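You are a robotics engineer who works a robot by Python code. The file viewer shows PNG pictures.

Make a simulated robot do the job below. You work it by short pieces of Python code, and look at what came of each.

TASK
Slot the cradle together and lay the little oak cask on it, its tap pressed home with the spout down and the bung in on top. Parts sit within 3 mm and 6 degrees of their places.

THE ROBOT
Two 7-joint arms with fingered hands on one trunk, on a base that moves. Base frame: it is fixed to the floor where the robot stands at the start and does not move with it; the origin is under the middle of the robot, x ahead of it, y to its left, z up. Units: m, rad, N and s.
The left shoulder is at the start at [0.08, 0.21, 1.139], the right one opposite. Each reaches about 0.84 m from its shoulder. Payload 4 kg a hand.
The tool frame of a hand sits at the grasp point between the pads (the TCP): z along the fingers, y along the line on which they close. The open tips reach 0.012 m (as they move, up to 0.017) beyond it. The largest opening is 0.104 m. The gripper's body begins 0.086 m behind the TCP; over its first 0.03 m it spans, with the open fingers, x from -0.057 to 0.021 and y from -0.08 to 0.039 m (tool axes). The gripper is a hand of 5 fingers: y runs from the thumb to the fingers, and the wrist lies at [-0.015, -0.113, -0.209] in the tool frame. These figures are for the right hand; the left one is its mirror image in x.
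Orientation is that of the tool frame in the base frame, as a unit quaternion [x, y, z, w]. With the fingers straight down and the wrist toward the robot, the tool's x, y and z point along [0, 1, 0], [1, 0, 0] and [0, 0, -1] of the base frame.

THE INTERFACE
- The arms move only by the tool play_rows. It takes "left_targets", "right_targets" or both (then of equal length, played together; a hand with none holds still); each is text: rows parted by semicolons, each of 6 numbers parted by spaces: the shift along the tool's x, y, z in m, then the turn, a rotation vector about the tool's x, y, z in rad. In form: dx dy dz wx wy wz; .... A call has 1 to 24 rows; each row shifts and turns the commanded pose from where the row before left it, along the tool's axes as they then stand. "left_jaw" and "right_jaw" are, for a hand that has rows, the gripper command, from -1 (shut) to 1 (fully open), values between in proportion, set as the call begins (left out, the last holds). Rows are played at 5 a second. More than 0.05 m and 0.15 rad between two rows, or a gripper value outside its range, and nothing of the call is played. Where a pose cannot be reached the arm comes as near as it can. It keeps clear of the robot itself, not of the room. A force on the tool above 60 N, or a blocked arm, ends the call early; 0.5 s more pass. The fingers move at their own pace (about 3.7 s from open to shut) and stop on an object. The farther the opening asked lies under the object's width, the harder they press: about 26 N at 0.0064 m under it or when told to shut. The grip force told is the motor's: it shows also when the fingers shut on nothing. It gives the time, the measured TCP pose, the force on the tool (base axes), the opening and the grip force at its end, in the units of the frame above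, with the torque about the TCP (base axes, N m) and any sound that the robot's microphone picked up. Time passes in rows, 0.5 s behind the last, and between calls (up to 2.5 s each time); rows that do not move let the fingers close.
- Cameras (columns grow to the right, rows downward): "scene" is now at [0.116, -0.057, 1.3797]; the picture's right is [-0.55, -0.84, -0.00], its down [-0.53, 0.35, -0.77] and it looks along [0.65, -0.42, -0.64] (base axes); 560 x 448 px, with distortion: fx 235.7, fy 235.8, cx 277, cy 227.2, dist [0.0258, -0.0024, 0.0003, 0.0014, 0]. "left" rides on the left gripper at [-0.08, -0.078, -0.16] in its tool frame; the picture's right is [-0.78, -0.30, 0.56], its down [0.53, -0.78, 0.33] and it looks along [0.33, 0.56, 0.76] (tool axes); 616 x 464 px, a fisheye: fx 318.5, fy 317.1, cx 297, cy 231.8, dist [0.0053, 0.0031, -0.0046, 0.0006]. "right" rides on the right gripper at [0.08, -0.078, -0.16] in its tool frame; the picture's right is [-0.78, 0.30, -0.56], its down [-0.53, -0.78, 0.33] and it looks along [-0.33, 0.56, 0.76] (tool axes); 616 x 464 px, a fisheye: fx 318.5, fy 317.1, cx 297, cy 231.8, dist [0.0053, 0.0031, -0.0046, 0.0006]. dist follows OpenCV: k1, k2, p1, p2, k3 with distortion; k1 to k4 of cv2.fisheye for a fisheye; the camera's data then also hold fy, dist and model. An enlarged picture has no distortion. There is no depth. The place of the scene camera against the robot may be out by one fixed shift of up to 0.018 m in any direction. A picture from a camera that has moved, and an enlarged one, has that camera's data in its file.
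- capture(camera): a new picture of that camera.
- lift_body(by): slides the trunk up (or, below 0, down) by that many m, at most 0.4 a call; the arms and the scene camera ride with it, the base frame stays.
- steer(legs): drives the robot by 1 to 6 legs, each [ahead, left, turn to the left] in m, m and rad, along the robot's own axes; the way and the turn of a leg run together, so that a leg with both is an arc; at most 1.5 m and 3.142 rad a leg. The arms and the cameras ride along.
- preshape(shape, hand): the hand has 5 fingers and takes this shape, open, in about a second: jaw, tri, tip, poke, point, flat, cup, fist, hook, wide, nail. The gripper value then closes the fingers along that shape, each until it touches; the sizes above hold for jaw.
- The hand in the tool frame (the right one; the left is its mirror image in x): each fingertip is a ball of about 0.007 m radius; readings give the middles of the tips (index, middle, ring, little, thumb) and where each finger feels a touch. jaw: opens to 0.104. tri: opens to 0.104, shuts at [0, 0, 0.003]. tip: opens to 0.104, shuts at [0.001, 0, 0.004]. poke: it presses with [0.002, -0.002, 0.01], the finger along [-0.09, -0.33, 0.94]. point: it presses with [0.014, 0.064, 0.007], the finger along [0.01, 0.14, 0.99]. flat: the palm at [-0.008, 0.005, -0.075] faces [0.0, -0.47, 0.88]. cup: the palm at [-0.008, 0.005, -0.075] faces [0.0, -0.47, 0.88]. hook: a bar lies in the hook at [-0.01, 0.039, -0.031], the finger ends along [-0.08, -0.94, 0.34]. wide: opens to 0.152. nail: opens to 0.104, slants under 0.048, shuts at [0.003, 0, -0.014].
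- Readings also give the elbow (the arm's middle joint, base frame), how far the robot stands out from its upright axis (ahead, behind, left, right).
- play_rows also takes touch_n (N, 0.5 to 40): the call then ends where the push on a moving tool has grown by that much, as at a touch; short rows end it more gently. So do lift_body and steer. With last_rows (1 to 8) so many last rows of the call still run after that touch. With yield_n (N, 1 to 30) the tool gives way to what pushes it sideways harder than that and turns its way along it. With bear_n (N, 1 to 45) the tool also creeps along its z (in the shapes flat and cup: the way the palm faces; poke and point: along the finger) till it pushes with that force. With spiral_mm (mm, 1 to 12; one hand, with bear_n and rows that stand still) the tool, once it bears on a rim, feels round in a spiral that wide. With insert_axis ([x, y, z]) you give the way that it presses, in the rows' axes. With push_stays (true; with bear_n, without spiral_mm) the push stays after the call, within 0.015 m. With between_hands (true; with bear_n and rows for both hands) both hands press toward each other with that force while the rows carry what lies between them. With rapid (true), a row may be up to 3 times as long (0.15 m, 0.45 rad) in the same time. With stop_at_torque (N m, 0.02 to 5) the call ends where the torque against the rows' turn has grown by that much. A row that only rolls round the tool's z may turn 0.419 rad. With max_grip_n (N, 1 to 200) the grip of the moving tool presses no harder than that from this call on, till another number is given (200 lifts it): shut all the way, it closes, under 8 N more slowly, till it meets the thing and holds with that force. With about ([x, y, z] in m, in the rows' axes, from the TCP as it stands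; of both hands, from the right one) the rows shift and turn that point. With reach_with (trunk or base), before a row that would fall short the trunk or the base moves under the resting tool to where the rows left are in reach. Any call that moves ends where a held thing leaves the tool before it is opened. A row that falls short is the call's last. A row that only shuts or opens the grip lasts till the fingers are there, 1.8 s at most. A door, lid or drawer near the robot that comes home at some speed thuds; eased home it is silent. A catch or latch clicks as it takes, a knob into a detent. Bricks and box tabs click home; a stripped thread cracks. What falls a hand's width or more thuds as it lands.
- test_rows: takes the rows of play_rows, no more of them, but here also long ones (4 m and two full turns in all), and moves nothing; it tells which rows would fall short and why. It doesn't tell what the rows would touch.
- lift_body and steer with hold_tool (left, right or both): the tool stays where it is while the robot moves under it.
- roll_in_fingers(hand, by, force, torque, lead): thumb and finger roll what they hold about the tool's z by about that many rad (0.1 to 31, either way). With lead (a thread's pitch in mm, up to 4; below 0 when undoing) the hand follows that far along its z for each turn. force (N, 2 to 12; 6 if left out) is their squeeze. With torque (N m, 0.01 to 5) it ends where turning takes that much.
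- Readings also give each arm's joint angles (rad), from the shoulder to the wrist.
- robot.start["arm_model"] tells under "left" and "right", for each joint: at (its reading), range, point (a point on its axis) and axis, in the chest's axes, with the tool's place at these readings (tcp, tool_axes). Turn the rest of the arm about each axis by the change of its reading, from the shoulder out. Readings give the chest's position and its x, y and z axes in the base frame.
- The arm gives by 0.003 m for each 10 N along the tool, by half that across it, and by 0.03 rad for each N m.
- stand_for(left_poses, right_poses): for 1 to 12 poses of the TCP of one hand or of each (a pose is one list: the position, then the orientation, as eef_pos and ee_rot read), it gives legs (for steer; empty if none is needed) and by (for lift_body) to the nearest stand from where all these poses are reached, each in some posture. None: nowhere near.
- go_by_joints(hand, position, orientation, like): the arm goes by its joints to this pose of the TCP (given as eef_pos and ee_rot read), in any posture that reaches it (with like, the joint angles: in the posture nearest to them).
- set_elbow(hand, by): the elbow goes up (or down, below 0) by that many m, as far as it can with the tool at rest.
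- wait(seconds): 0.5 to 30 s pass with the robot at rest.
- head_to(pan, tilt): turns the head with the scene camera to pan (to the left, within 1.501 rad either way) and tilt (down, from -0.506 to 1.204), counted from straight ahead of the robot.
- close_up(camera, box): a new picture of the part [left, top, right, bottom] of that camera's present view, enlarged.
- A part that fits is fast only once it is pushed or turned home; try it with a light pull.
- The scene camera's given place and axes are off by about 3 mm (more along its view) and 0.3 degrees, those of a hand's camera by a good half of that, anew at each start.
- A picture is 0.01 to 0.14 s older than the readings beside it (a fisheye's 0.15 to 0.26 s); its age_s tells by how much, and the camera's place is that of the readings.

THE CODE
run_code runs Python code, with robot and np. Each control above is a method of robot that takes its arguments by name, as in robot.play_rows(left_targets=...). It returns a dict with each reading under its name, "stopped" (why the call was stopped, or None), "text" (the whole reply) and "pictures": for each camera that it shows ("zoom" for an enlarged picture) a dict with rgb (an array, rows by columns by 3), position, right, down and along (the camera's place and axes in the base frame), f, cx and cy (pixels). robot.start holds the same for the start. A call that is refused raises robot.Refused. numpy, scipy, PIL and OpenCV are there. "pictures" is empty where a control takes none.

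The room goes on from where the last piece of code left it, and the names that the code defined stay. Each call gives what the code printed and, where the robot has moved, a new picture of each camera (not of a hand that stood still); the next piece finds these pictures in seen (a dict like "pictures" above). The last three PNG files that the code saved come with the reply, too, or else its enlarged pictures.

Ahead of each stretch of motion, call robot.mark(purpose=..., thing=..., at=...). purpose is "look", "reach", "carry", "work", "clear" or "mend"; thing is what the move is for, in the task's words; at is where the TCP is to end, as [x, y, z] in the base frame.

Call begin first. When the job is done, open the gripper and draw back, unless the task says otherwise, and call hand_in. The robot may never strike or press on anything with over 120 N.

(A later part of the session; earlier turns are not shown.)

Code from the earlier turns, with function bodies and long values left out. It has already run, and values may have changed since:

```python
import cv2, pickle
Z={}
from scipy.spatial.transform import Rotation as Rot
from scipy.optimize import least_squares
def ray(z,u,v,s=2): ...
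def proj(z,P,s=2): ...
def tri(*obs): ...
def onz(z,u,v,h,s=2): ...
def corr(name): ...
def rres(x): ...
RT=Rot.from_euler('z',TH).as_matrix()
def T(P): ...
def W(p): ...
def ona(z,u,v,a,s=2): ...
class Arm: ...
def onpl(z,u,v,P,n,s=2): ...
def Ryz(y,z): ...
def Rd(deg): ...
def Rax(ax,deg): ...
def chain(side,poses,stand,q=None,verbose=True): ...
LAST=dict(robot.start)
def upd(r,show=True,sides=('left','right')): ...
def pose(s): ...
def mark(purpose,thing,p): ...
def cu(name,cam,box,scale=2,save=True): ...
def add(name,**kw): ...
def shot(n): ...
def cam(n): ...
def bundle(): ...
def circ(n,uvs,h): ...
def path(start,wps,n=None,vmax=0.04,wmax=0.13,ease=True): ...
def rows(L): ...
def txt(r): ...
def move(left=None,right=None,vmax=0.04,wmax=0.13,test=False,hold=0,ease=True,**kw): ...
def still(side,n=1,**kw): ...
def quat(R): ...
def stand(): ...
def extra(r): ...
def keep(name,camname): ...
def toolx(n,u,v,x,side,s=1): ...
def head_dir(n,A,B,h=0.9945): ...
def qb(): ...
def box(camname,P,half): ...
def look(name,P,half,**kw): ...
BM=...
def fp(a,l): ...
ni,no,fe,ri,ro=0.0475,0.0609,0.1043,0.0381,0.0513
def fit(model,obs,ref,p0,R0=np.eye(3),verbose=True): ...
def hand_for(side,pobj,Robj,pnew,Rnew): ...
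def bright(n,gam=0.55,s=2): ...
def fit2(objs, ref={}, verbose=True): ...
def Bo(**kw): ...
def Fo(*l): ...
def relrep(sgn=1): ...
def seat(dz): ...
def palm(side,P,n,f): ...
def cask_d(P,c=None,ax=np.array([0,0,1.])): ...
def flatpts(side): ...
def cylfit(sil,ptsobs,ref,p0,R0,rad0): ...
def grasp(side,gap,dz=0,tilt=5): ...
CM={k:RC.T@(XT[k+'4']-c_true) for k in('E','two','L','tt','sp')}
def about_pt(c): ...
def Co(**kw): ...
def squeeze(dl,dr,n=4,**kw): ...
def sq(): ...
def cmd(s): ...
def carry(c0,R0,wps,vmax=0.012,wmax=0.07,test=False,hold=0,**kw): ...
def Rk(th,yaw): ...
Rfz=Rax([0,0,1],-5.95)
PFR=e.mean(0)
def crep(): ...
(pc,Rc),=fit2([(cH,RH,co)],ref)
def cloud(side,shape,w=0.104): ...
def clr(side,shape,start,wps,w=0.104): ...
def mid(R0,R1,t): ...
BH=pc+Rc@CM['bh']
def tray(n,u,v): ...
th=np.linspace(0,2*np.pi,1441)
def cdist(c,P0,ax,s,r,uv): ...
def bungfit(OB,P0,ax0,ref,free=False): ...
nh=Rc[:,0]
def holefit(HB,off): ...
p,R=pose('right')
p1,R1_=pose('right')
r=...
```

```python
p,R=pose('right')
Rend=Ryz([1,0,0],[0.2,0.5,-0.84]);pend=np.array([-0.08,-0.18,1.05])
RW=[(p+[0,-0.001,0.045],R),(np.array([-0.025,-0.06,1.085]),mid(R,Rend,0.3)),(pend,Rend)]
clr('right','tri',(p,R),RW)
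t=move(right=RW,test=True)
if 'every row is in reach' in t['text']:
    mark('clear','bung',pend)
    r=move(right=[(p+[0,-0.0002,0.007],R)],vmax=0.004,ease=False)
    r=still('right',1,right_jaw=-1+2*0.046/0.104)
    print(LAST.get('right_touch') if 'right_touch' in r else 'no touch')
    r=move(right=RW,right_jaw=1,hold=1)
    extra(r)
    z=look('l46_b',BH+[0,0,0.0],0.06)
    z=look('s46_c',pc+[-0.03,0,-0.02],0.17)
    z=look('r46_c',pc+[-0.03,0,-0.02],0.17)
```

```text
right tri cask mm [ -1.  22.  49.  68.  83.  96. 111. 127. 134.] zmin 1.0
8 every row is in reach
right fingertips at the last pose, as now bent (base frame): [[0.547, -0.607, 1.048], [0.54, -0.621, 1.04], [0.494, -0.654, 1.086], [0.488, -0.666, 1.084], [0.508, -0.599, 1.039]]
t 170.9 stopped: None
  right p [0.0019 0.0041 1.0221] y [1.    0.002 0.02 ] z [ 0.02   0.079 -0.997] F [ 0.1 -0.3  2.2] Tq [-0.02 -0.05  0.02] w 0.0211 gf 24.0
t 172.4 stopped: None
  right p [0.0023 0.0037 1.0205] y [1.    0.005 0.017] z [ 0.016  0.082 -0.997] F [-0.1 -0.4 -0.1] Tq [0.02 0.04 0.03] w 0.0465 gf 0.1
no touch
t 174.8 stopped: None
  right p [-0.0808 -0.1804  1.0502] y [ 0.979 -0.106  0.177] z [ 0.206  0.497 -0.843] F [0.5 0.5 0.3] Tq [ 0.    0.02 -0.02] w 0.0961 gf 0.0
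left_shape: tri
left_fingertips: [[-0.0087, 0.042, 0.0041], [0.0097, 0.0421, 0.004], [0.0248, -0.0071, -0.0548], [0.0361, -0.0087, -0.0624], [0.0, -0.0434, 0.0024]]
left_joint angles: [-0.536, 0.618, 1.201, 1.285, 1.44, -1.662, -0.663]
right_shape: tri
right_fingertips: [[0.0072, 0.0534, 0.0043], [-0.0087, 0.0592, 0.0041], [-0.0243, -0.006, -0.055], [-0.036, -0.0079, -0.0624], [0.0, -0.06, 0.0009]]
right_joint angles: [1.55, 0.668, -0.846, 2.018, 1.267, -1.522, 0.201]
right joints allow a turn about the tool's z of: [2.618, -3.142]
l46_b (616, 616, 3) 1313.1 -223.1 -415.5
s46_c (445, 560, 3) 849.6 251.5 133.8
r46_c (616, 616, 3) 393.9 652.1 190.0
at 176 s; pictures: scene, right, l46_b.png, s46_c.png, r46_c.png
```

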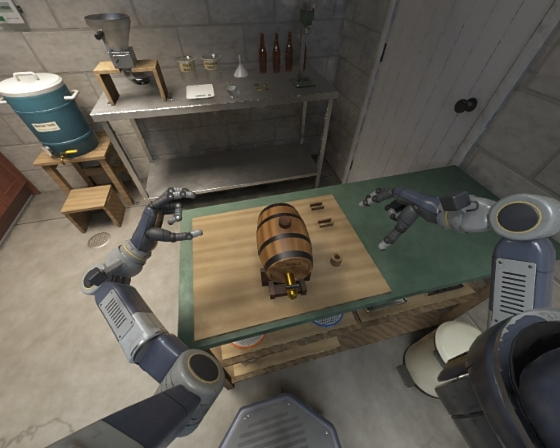

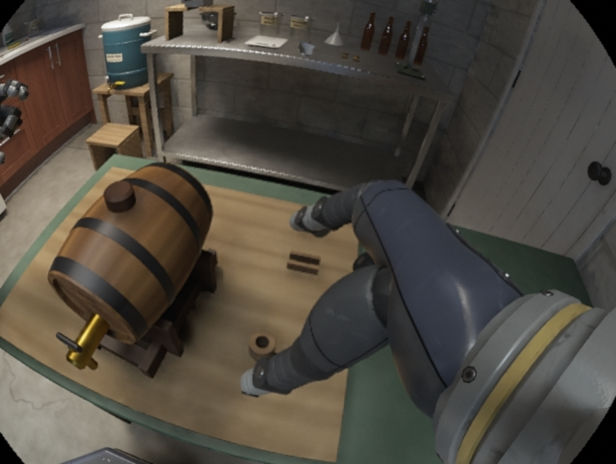

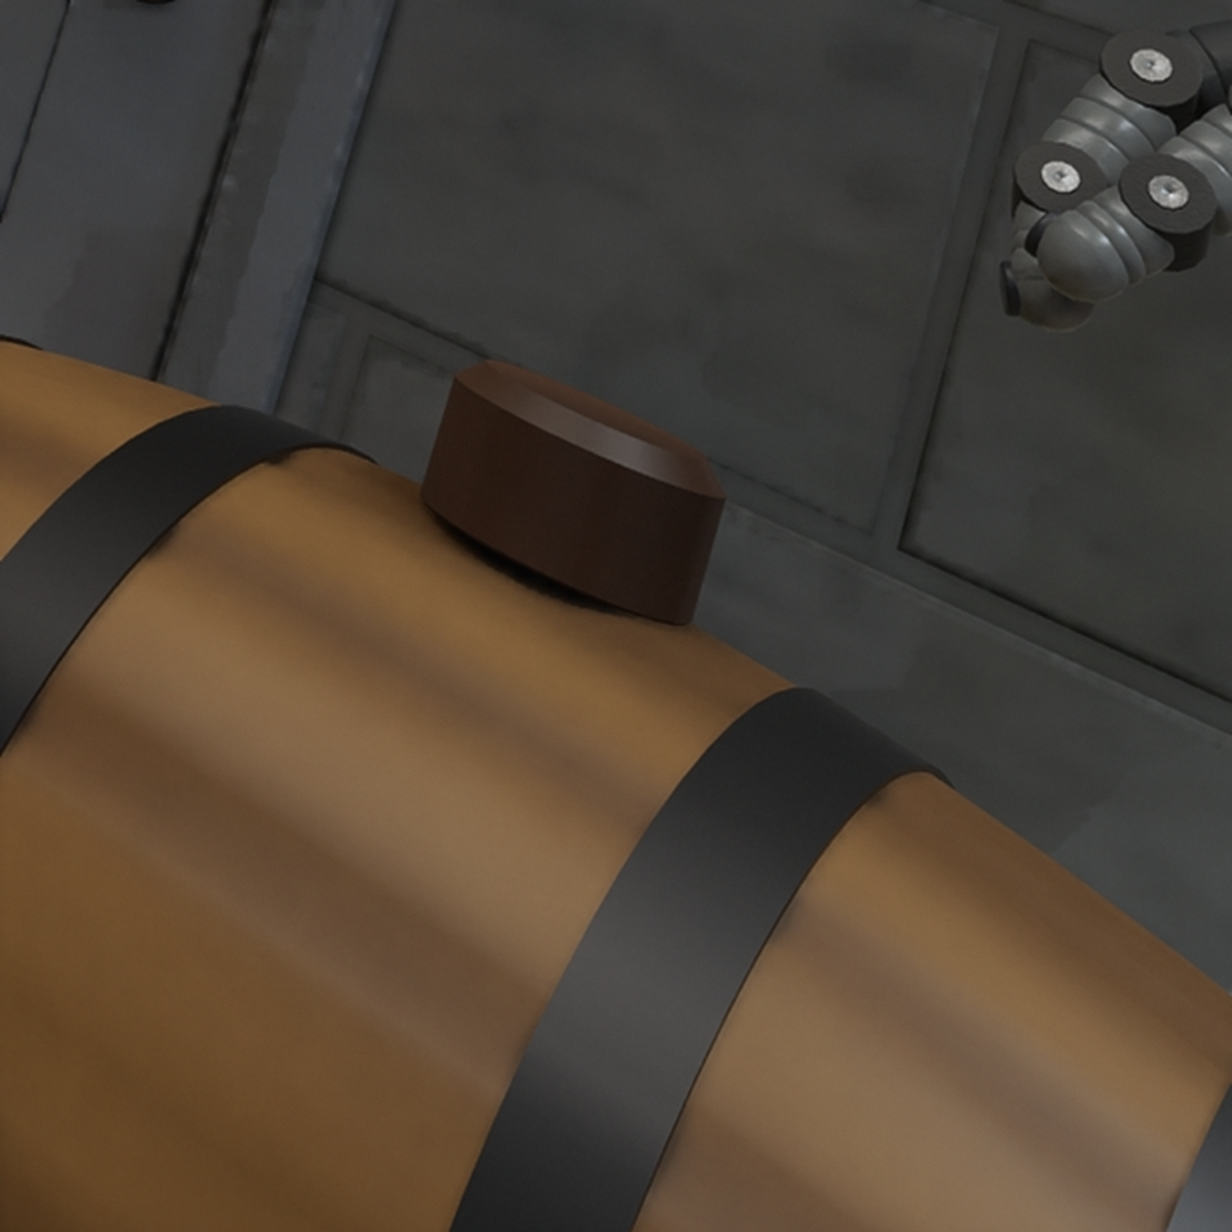

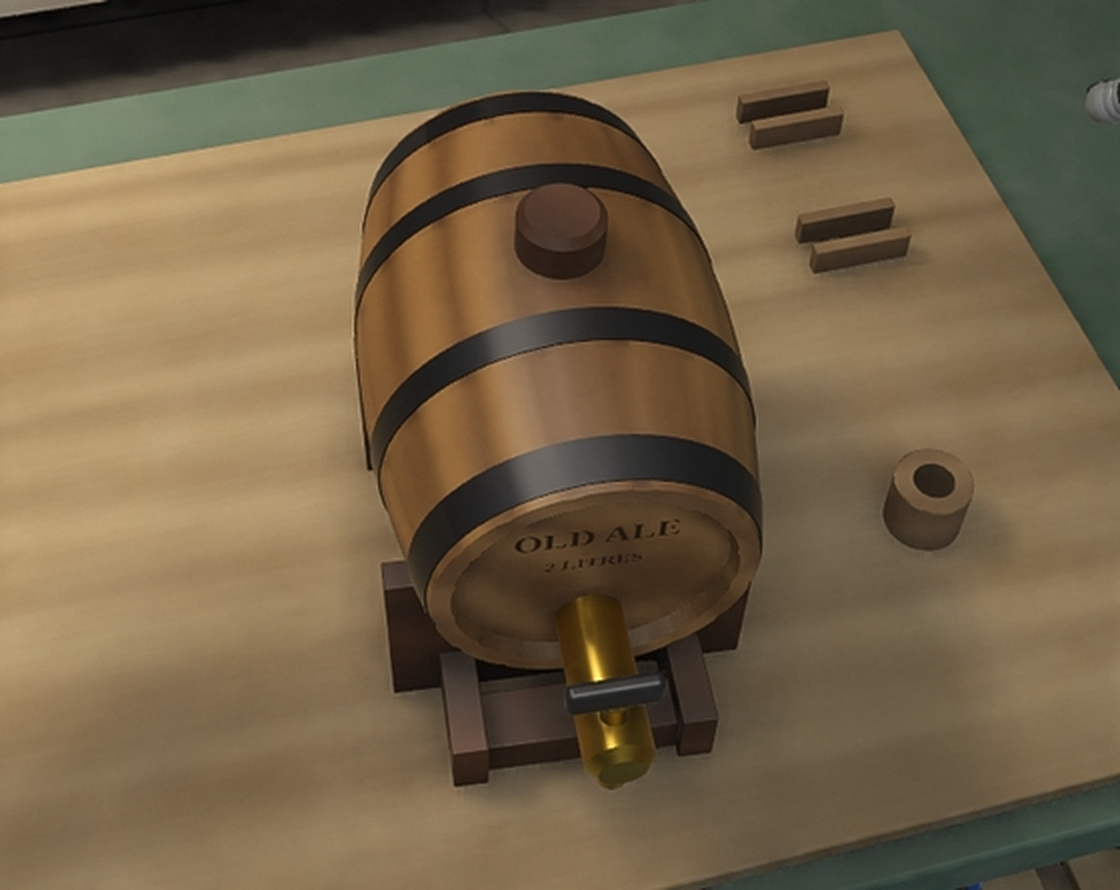

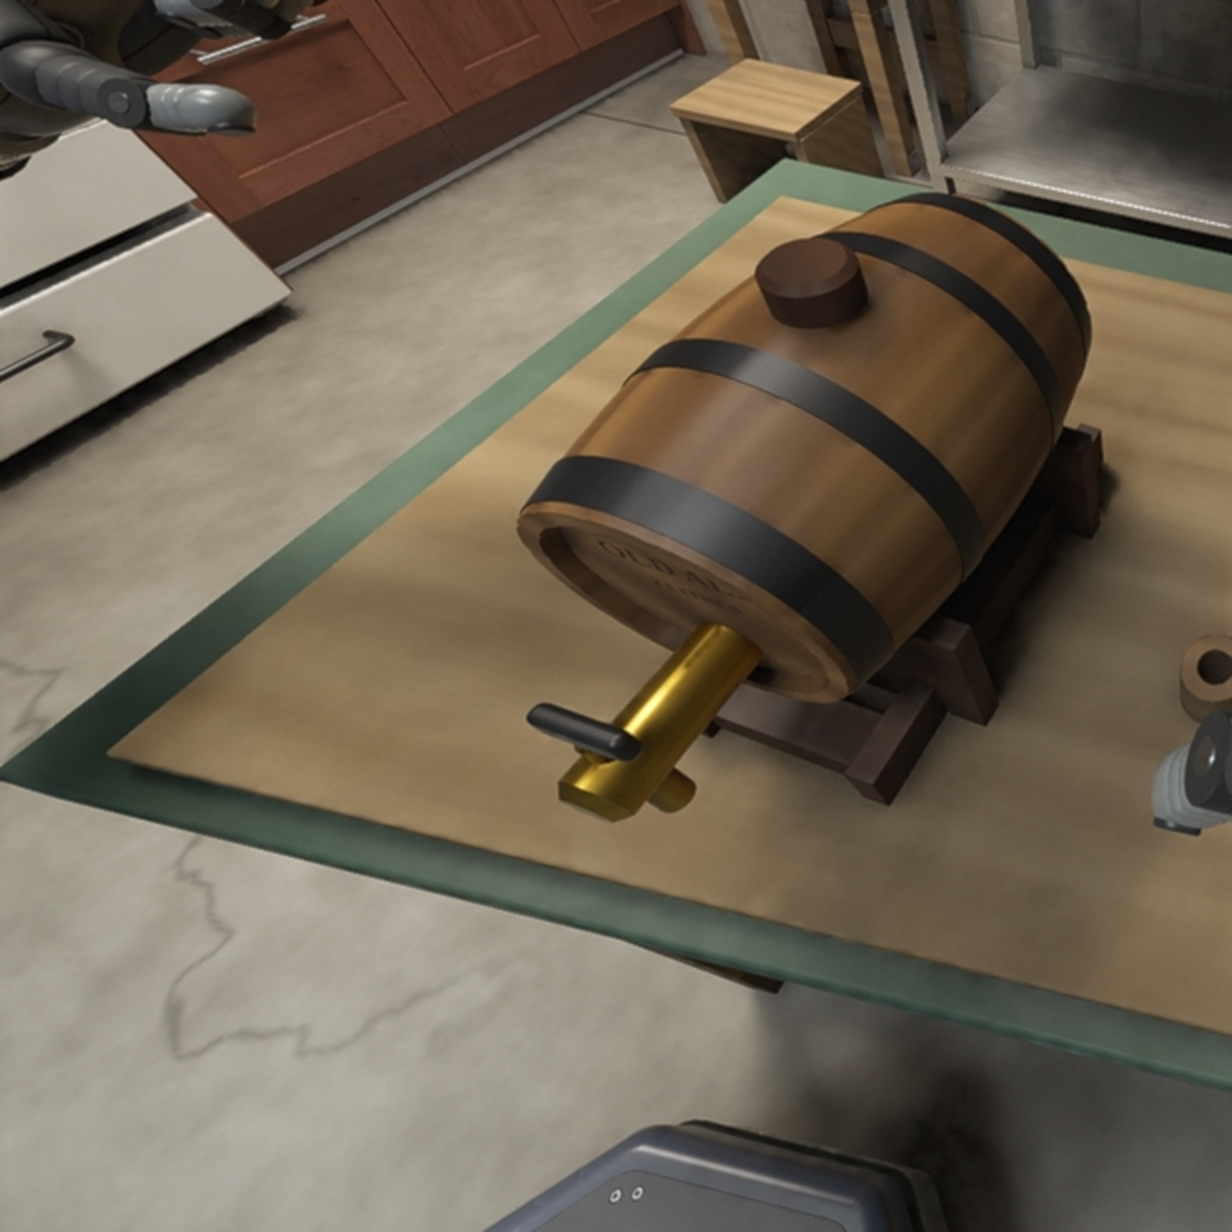

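```python
print([k for k in Z if k[1:3] in('30','31','32')])
print(CM,BM,ni,no,fe,ri,ro);crep()
z=look('s47_n',pc+[-0.09,0.008,-0.045],0.10);bright('s47_n',0.7)
z=look('r47_n',pc+[-0.08,0,-0.045],0.10);bright('r47_n',0.7)
z=look('r47_f',pc+[0.04,-0.04,-0.03],0.09);bright('r47_f',0.7)
```

```text
['s30_a', 'r30_h', 'l30_h', 's31_a', 'r31_h', 'l31_h', 's32_a', 'r32_h', 'l32_h']
{'E': array([ 0.0187, -0.0287,  0.0892]), 'two': array([0.004 , 0.0173, 0.0891]), 'L': array([0.0185, 0.0184, 0.089 ]), 'tt': array([-0.0282, -0.0004,  0.1507]), 'sp': array([-0.0637, -0.0021,  0.1346]), 'bh': array([0.0716, 0.    , 0.    ])} {'FBL': (-0.00565, 0.0714, 0), 'FBR': (-0.00565, -0.0714, 0), 'FTL': (-0.00565, 0.0714, 0.0813), 'BTL': (0.00565, 0.0714, 0.0813), 'FHL': (-0.00565, 0.0545, 0.0813), 'BHL': (0.00565, 0.0545, 0.0813), 'FSL': (-0.00565, 0.0362, 0), 'FTR': (-0.00565, -0.0714, 0.0813), 'BTR': (0.00565, -0.0714, 0.0813), 'BBL': (0.00565, 0.0714, 0), 'FHR': (-0.00565, -0.0545, 0.0813), 'BHR': (0.00565, -0.0545, 0.0813)} 0.0475 0.0609 0.1043 0.0381 0.0513
rel frame [-0.     -0.0004  0.0934] rot [2.0149 0.4858 0.3338]
left toolx 0.076 f 0.027 n 0.3047
right toolx 0.103 f 0.1625 n 0.2311
s47_n (445, 560, 3) 1426.2 213.6 -71.5
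r47_n (616, 616, 3) 644.0 825.0 23.1
r47_f (616, 616, 3) 1158.7 780.9 237.2
at 179 s; pictures: s47_n.png, r47_n.png, r47_f.png
```

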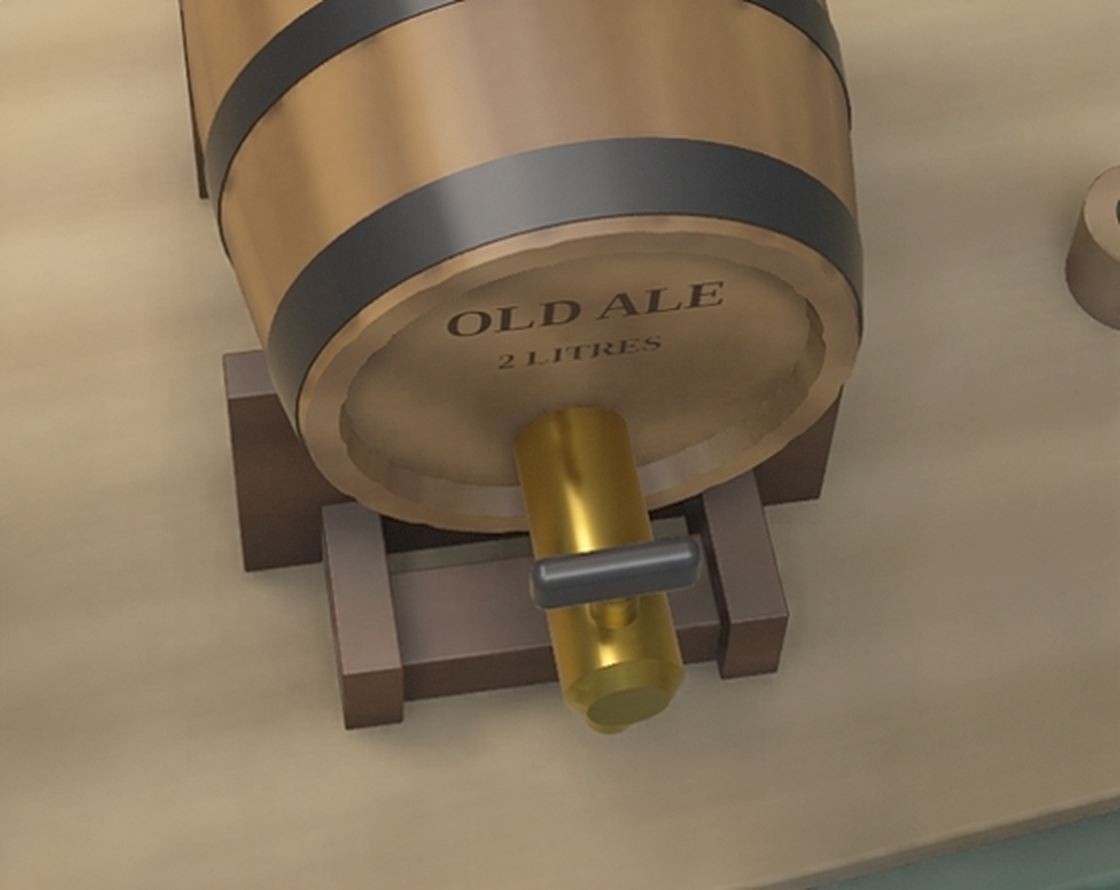

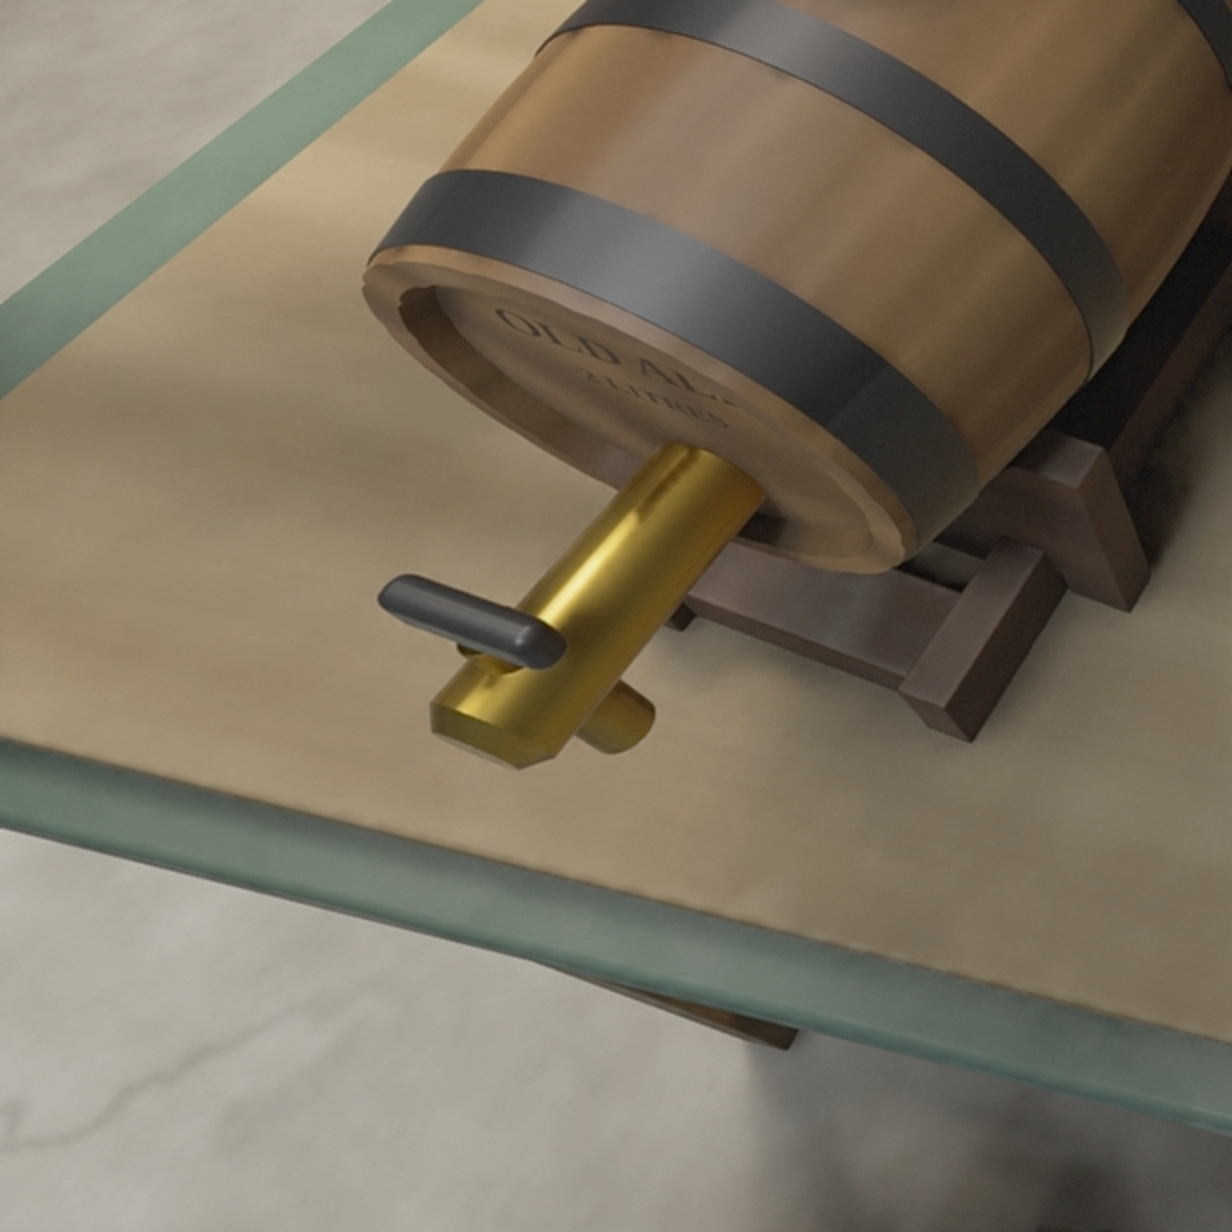

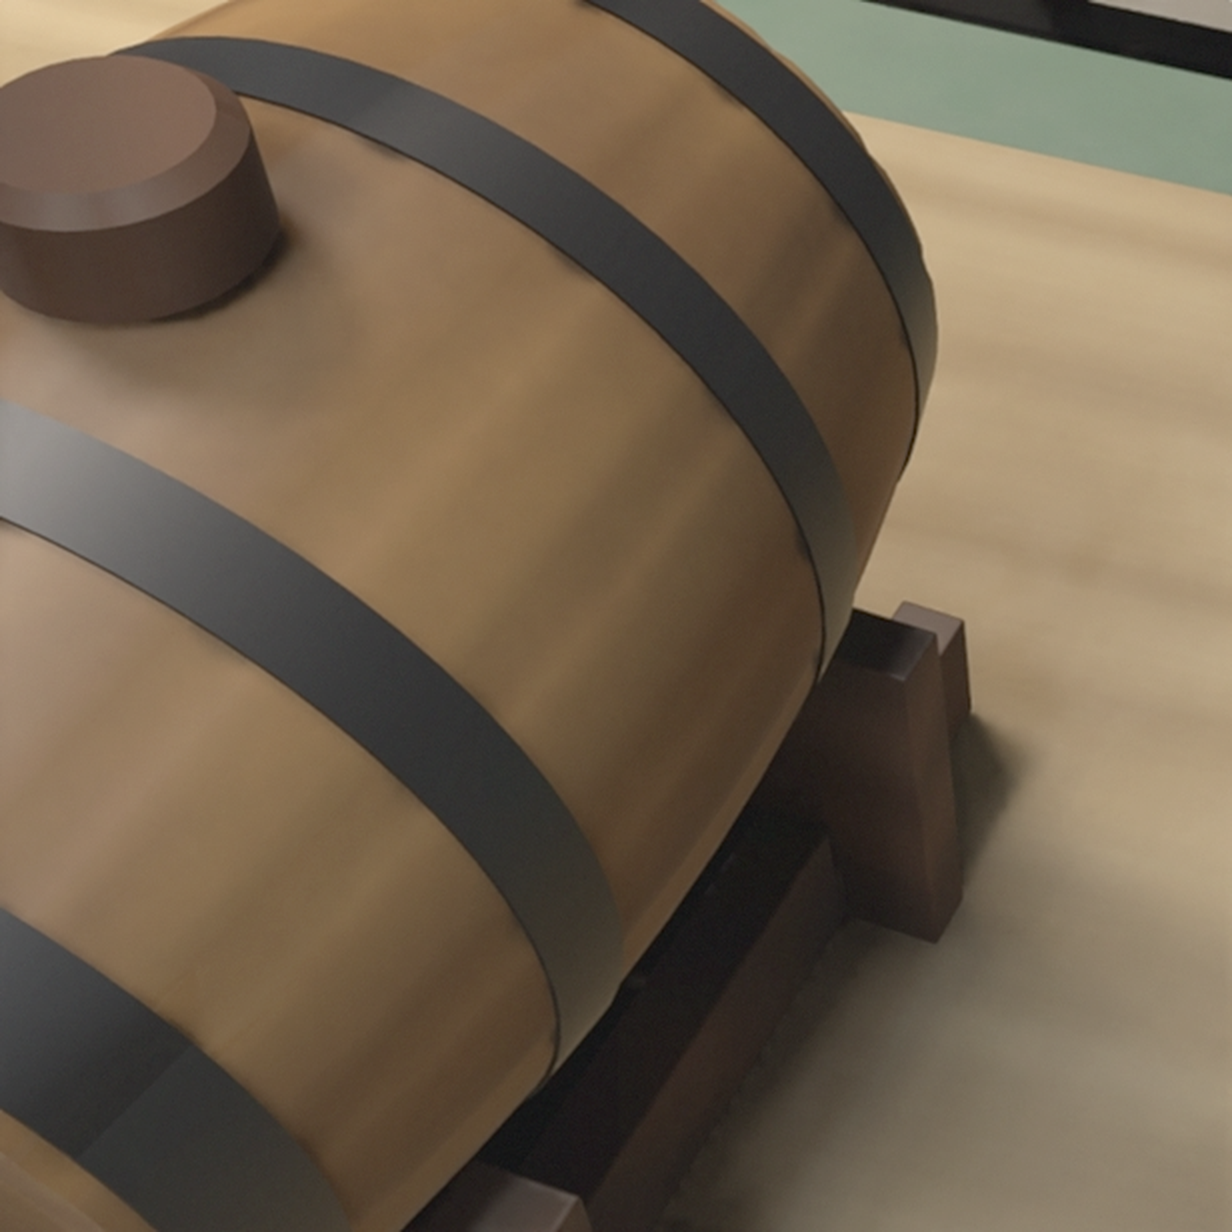

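```python
fo={'s47_n':Fo((-fe,ro,344,674),(-fe,ri,401,667),(-fe,-ri,731,623),(-fe,-ro,789,615),(-no,ro,323,507)),'r47_n':Fo((-fe,-ri,901,691),(-fe,-ro,946,709),(-no,-ro,1043,550),(-no,-ri,1003,537)),'r47_f':Fo((fe,-ri,905,602),(fe,-ro,964,620))}
bn={'s47_n':Bo(FTL=(227,399),BTL=(222,354),FBL=(245,572),FBR=(819,498)),'r47_n':Bo(FTR=(1079,488),BTR=(1105,448),FBR=(1131,611),FHR=(1012,465))}
bf={'r47_f':Bo(FTR=(906,680),BTR=(935,635),FBR=(937,942)),'s47_n':Bo(FBL=(202,198))}
nm=(ni+no)/2
(F,RF),(B1,RB1),(B2,RB2)=fit2([(PFR,Rfz,fo),(PFR+Rfz@[-nm,0,-0.03],Rfz,bn),(PFR+Rfz@[nm,0,-0.03],Rfz,bf)])
for B,RB,sg in((B1,RB1,-1),(B2,RB2,1)): print('board',((RF.T@(B-F)-[sg*nm,0,0])*1000).round(1),np.degrees(Rot.from_matrix(RF.T@RB).as_rotvec()).round(1))
cs=dict(fit2.cs)
def samecam(n,ref):
    z=cam(n)
    for a in('position','right','down','along'): z[a]=cs[ref][a]
    return z
cs['s46_c']=samecam('s46_c','s47_n');cs['r46_c']=samecam('r46_c','r47_n')
# hoop edges, symmetric about the cask's middle: (kind, sign)
HP={'s47_n':{(2,1):[(303,390),(345,322),(470,250),(640,214),(780,232),(850,290)]},
'r47_n':{(2,1):[(410,245),(560,282),(720,360),(850,452),(910,522)]},
'r47_f':{(0,-1):[(240,94),(400,150),(580,262),(740,425),(820,600)],(1,1):[(5,521),(200,627),(400,780),(530,945),(558,1040)]},
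's46_c':{(1,1):[(385,455),(440,388),(520,352),(610,340),(700,355)],(0,-1):[(400,240),(470,200),(640,197),(675,218)]},
'r46_c':{(1,1):[(680,367),(800,405),(900,480),(955,540)],(0,-1):[(900,266),(980,318),(1040,390)]}}
def f(x):
    Rr=Rot.from_rotvec(x[3:6]/100).as_matrix()@Rc;p=pc+x[:3]/1000;o=[]
    for n,ob in HP.items():
        for (k,sg),uv in ob.items():
            ax=Rr[:,2];Q=p+ax*sg*x[6+2*k]/1000+x[7+2*k]/1000*(np.outer(np.cos(th),Rr[:,0])+np.outer(np.sin(th),Rr[:,1]))
            U=proj(cs[n],np.array([W(Q[0])])+(Q-Q[0])@RT.T)
            for q in np.array(uv,float):
                i=np.linalg.norm(U[:-1]-q,axis=1).argmin();t=U[i+1]-U[i];d=q-U[i];o.append((t[0]*d[1]-t[1]*d[0])/np.linalg.norm(t))
    for n,k,uv in(('s47_n','two',(506,361)),('r47_n','two',(588,377)),('s47_n','tt',(625,706))): o+=list(proj(cs[n],W(p+Rr@CM[k]))[0]-uv)
    for n,uv in(('s46_c',(561,212)),('r46_c',(805,260))): o+=list(proj(cs[n],W(p+Rr@np.array([x[12]/1000,0,0])))[0]-uv)
    return np.array(o)
s=least_squares(f,[0]*6+[30,71,43,69.5,91,60,90.5],loss='soft_l1',f_scale=2)
Rr=Rot.from_rotvec(s.x[3:6]/100).as_matrix()@Rc;p=pc+s.x[:3]/1000
print(s.x.round(1),'rms',s.fun.std().round(2),np.abs(s.fun).max().round(1))
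print('cask rel frame mm',(RF.T@(p-F)*1000).round(1),'deg',np.degrees(Rot.from_matrix(RF.T@Rr@Rax([0,1,0],90)).as_rotvec()).round(1))
a,_=tri((cs['s47_n'],543,584),(cs['r47_n'],397,595));b,_=tri((cs['s47_n'],689,561),(cs['r47_n'],543,645));d=T(a)-T(b);d=RF.T@d/np.linalg.norm(d);print('tap handle dir',d.round(3))
```

```text
obj 0 [0.0021 0.0069 0.8431] [-0.59 -0.18 -0.1 ]
obj 1 [-0.0531  0.0126  0.8151] [0.05 0.06 0.09]
obj 2 [0.0582 0.002  0.8136] [-0.28  0.11 -0.21]
rms 0.61 max 1.98 {'r47': array([-0.2,  0.3,  0.1,  1. ,  0.6, -0.3]), 's47': array([ 0.2, -0.3, -0.1, -1.1, -0.8,  0.5])}
board [ -1.4   0.1 -27.8] [0.6 0.3 0.2]
board [  2.    1.4 -29.7] [ 0.3  0.3 -0.1]
[ 1.4  0.3  3.2 -0.9 -1.2  0.6 29.1 69.8 42.4 69.4 91.8 58.2 88.2] rms 2.16 9.3
cask rel frame mm [ 0.5 -1.4 96.6] deg [2.1 0.  0.8]
tap handle dir [-0.051  0.996  0.077]
at 179 s; pictures: none, as the robot has not moved
```

```python
TP=pc+Rc@np.array([-0.028,0,0.134])
z=look('s47_t',TP,0.05);bright('s47_t',0.7)
z=look('r47_t',TP,0.045);bright('r47_t',0.7)
i=0
for n,ob in HP.items():
    for k,uv in ob.items(): print(n,k,s.fun[i:i+len(uv)].round(1));i+=len(uv)
print(s.fun[i:].round(1))
```

```text
s47_t (445, 560, 3) 2640.8 129.5 -456.3
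r47_t (616, 616, 3) 1140.4 1356.6 -289.8
s47_n (2, 1) [-0.5  0.4 -1.7 -0.2  1.5  0.4]
r47_n (2, 1) [ 0.   0.3  0.9 -0.3 -0.9]
r47_f (0, -1) [-0.6  0.1  0.3 -0.3  0.4]
r47_f (1, 1) [-0.9  0.1  1.4 -1.6  0.5]
s46_c (1, 1) [-0.9  1.7  1.  -0.6  0.1]
s46_c (0, -1) [ 5.3  4.8  0.4 -2.4]
r46_c (1, 1) [-0.1  2.6 -2.9  0.6]
r46_c (0, -1) [-0.3 -1.7 -1.4]
[-9.3  3.8 -1.6 -0.3  3.  -2.6  0.1 -1.1  1.4  0.5]
at 182 s; pictures: s47_t.png, r47_t.png
```

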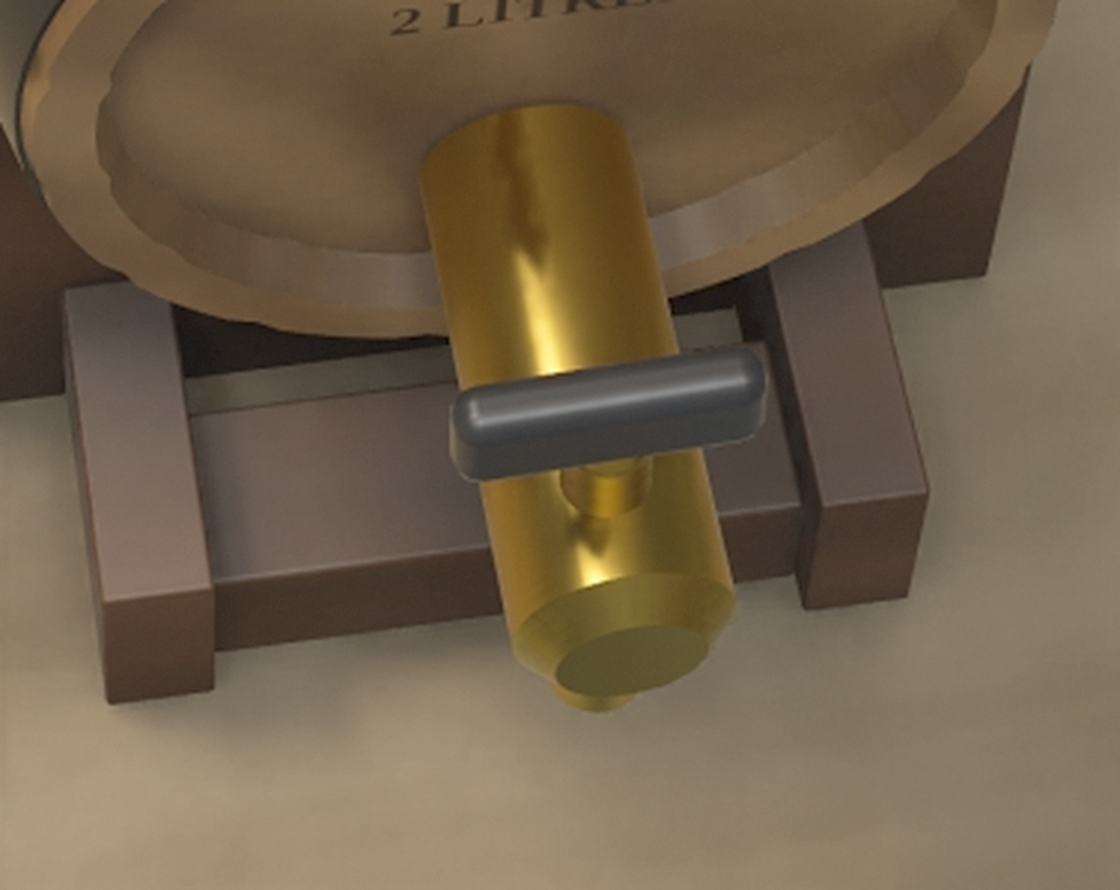

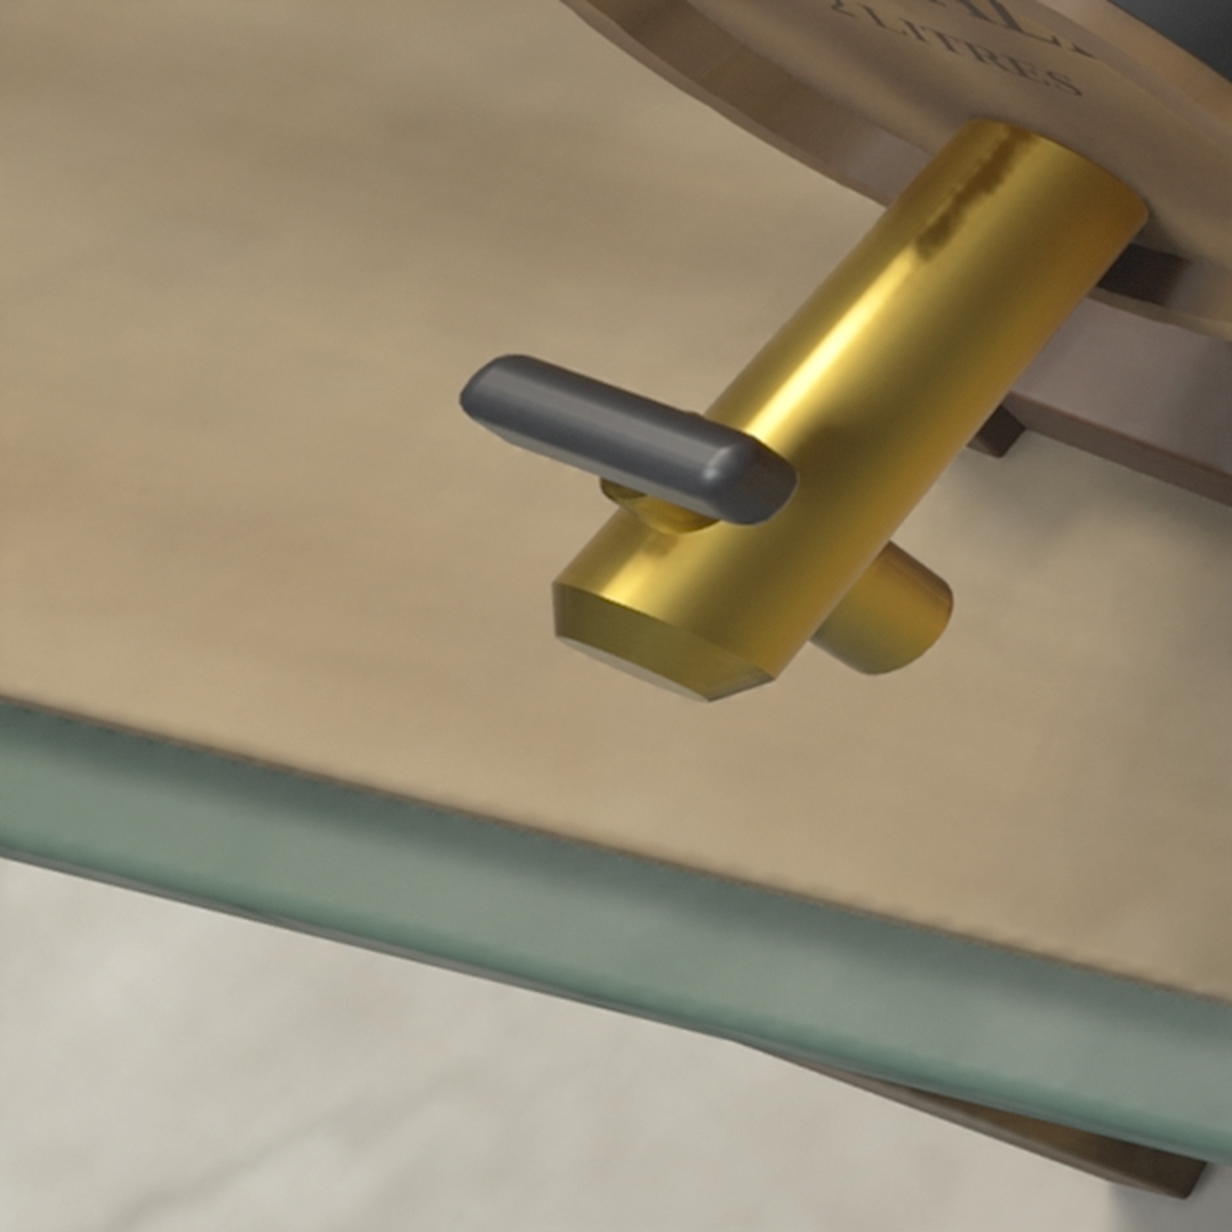

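```python
def pl(n,a,b):
    _,d1=tray(n,*a);_,d2=tray(n,*b);c=np.cross(d1,d2);return c/np.linalg.norm(c)
for a,b in(((480,385),(745,347)),((480,481),(745,440))):
    for nn,lab in((Rc[:,2],'cask axis'),(pl('r47_t',(530,356),(745,432)),'r edge')):
        d=np.cross(pl('s47_t',a,b),nn);d=Rfz.T@d/np.linalg.norm(d);d*=np.sign(d[1]);print(lab,d.round(3),'roll',np.degrees(np.arcsin(d[2])).round(1))
d=np.cross(pl('s47_t',(105,601),(928,490)),Rfz[:,0]);d=Rfz.T@d/np.linalg.norm(d);print('frame end',d*np.sign(d[1]))
a,e1=tri((cam('s47_t'),608,413),(cam('r47_t'),629,439));b,e2=tri((cam('s47_t'),597,668),(cam('r47_t'),892,612));d=Rfz.T@(T(a)-T(b));print('spout->handle',(d*1000).round(1),np.degrees(np.arctan2(-d[1],d[2])).round(1),e1,e2)
# same scene camera place: warp the earlier picture onto a new one
def warp(src,dst):
    A,B=Z[src],Z[dst];k=B['f']/A['f'];M=np.array([[k,0,B['cx']-k*A['cx']],[0,k,B['cy']-k*A['cy']]]);return cv2.warpAffine(A['rgb'],M,B['rgb'].shape[1::-1])
print(np.array(Z['s32_a']['position'])-Z['s47_n']['position'])
g0=cv2.cvtColor(warp('s32_a','s47_n'),cv2.COLOR_RGB2GRAY);g1=cv2.cvtColor(Z['s47_n']['rgb'],cv2.COLOR_RGB2GRAY)
for lab,(u,v) in{'text':(290,160),'handle':(308,286),'tap tip':(312,350),'frame L':(185,345),'frame R':(380,320),'board':(120,190)}.items():
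    t=g1[v-22:v+22,u-30:u+30];m=cv2.matchTemplate(g0[v-32:v+32,u-40:u+40],t,cv2.TM_CCOEFF_NORMED);j=np.unravel_index(m.argmax(),m.shape);print(lab,'shift px (0.45 mm each)',j[1]-10,j[0]-10,m.max().round(2))
```

```text
cask axis [-0.006  1.    -0.013] roll -0.8
r edge [-0.026  0.999  0.026] roll 1.5
cask axis [-0.006  0.999 -0.034] roll -2.0
r edge [-0.021  1.    -0.003] roll -0.2
frame end [-0.      1.     -0.0017]
spout->handle [-0.3  1.  61.7] -1.0 [0.9, 0.9] [1.8, 1.8]
[-0.0006  0.0011  0.0006]
text shift px (0.45 mm each) 1 -1 0.92
handle shift px (0.45 mm each) -1 -1 0.98
tap tip shift px (0.45 mm each) -1 -1 0.92
frame L shift px (0.45 mm each) 1 -1 0.97
frame R shift px (0.45 mm each) 1 -1 0.99
board shift px (0.45 mm each) 1 -2 0.95
at 182 s; pictures: none, as the robot has not moved
```

Request:
hand_in()

```text
Handed in.
```

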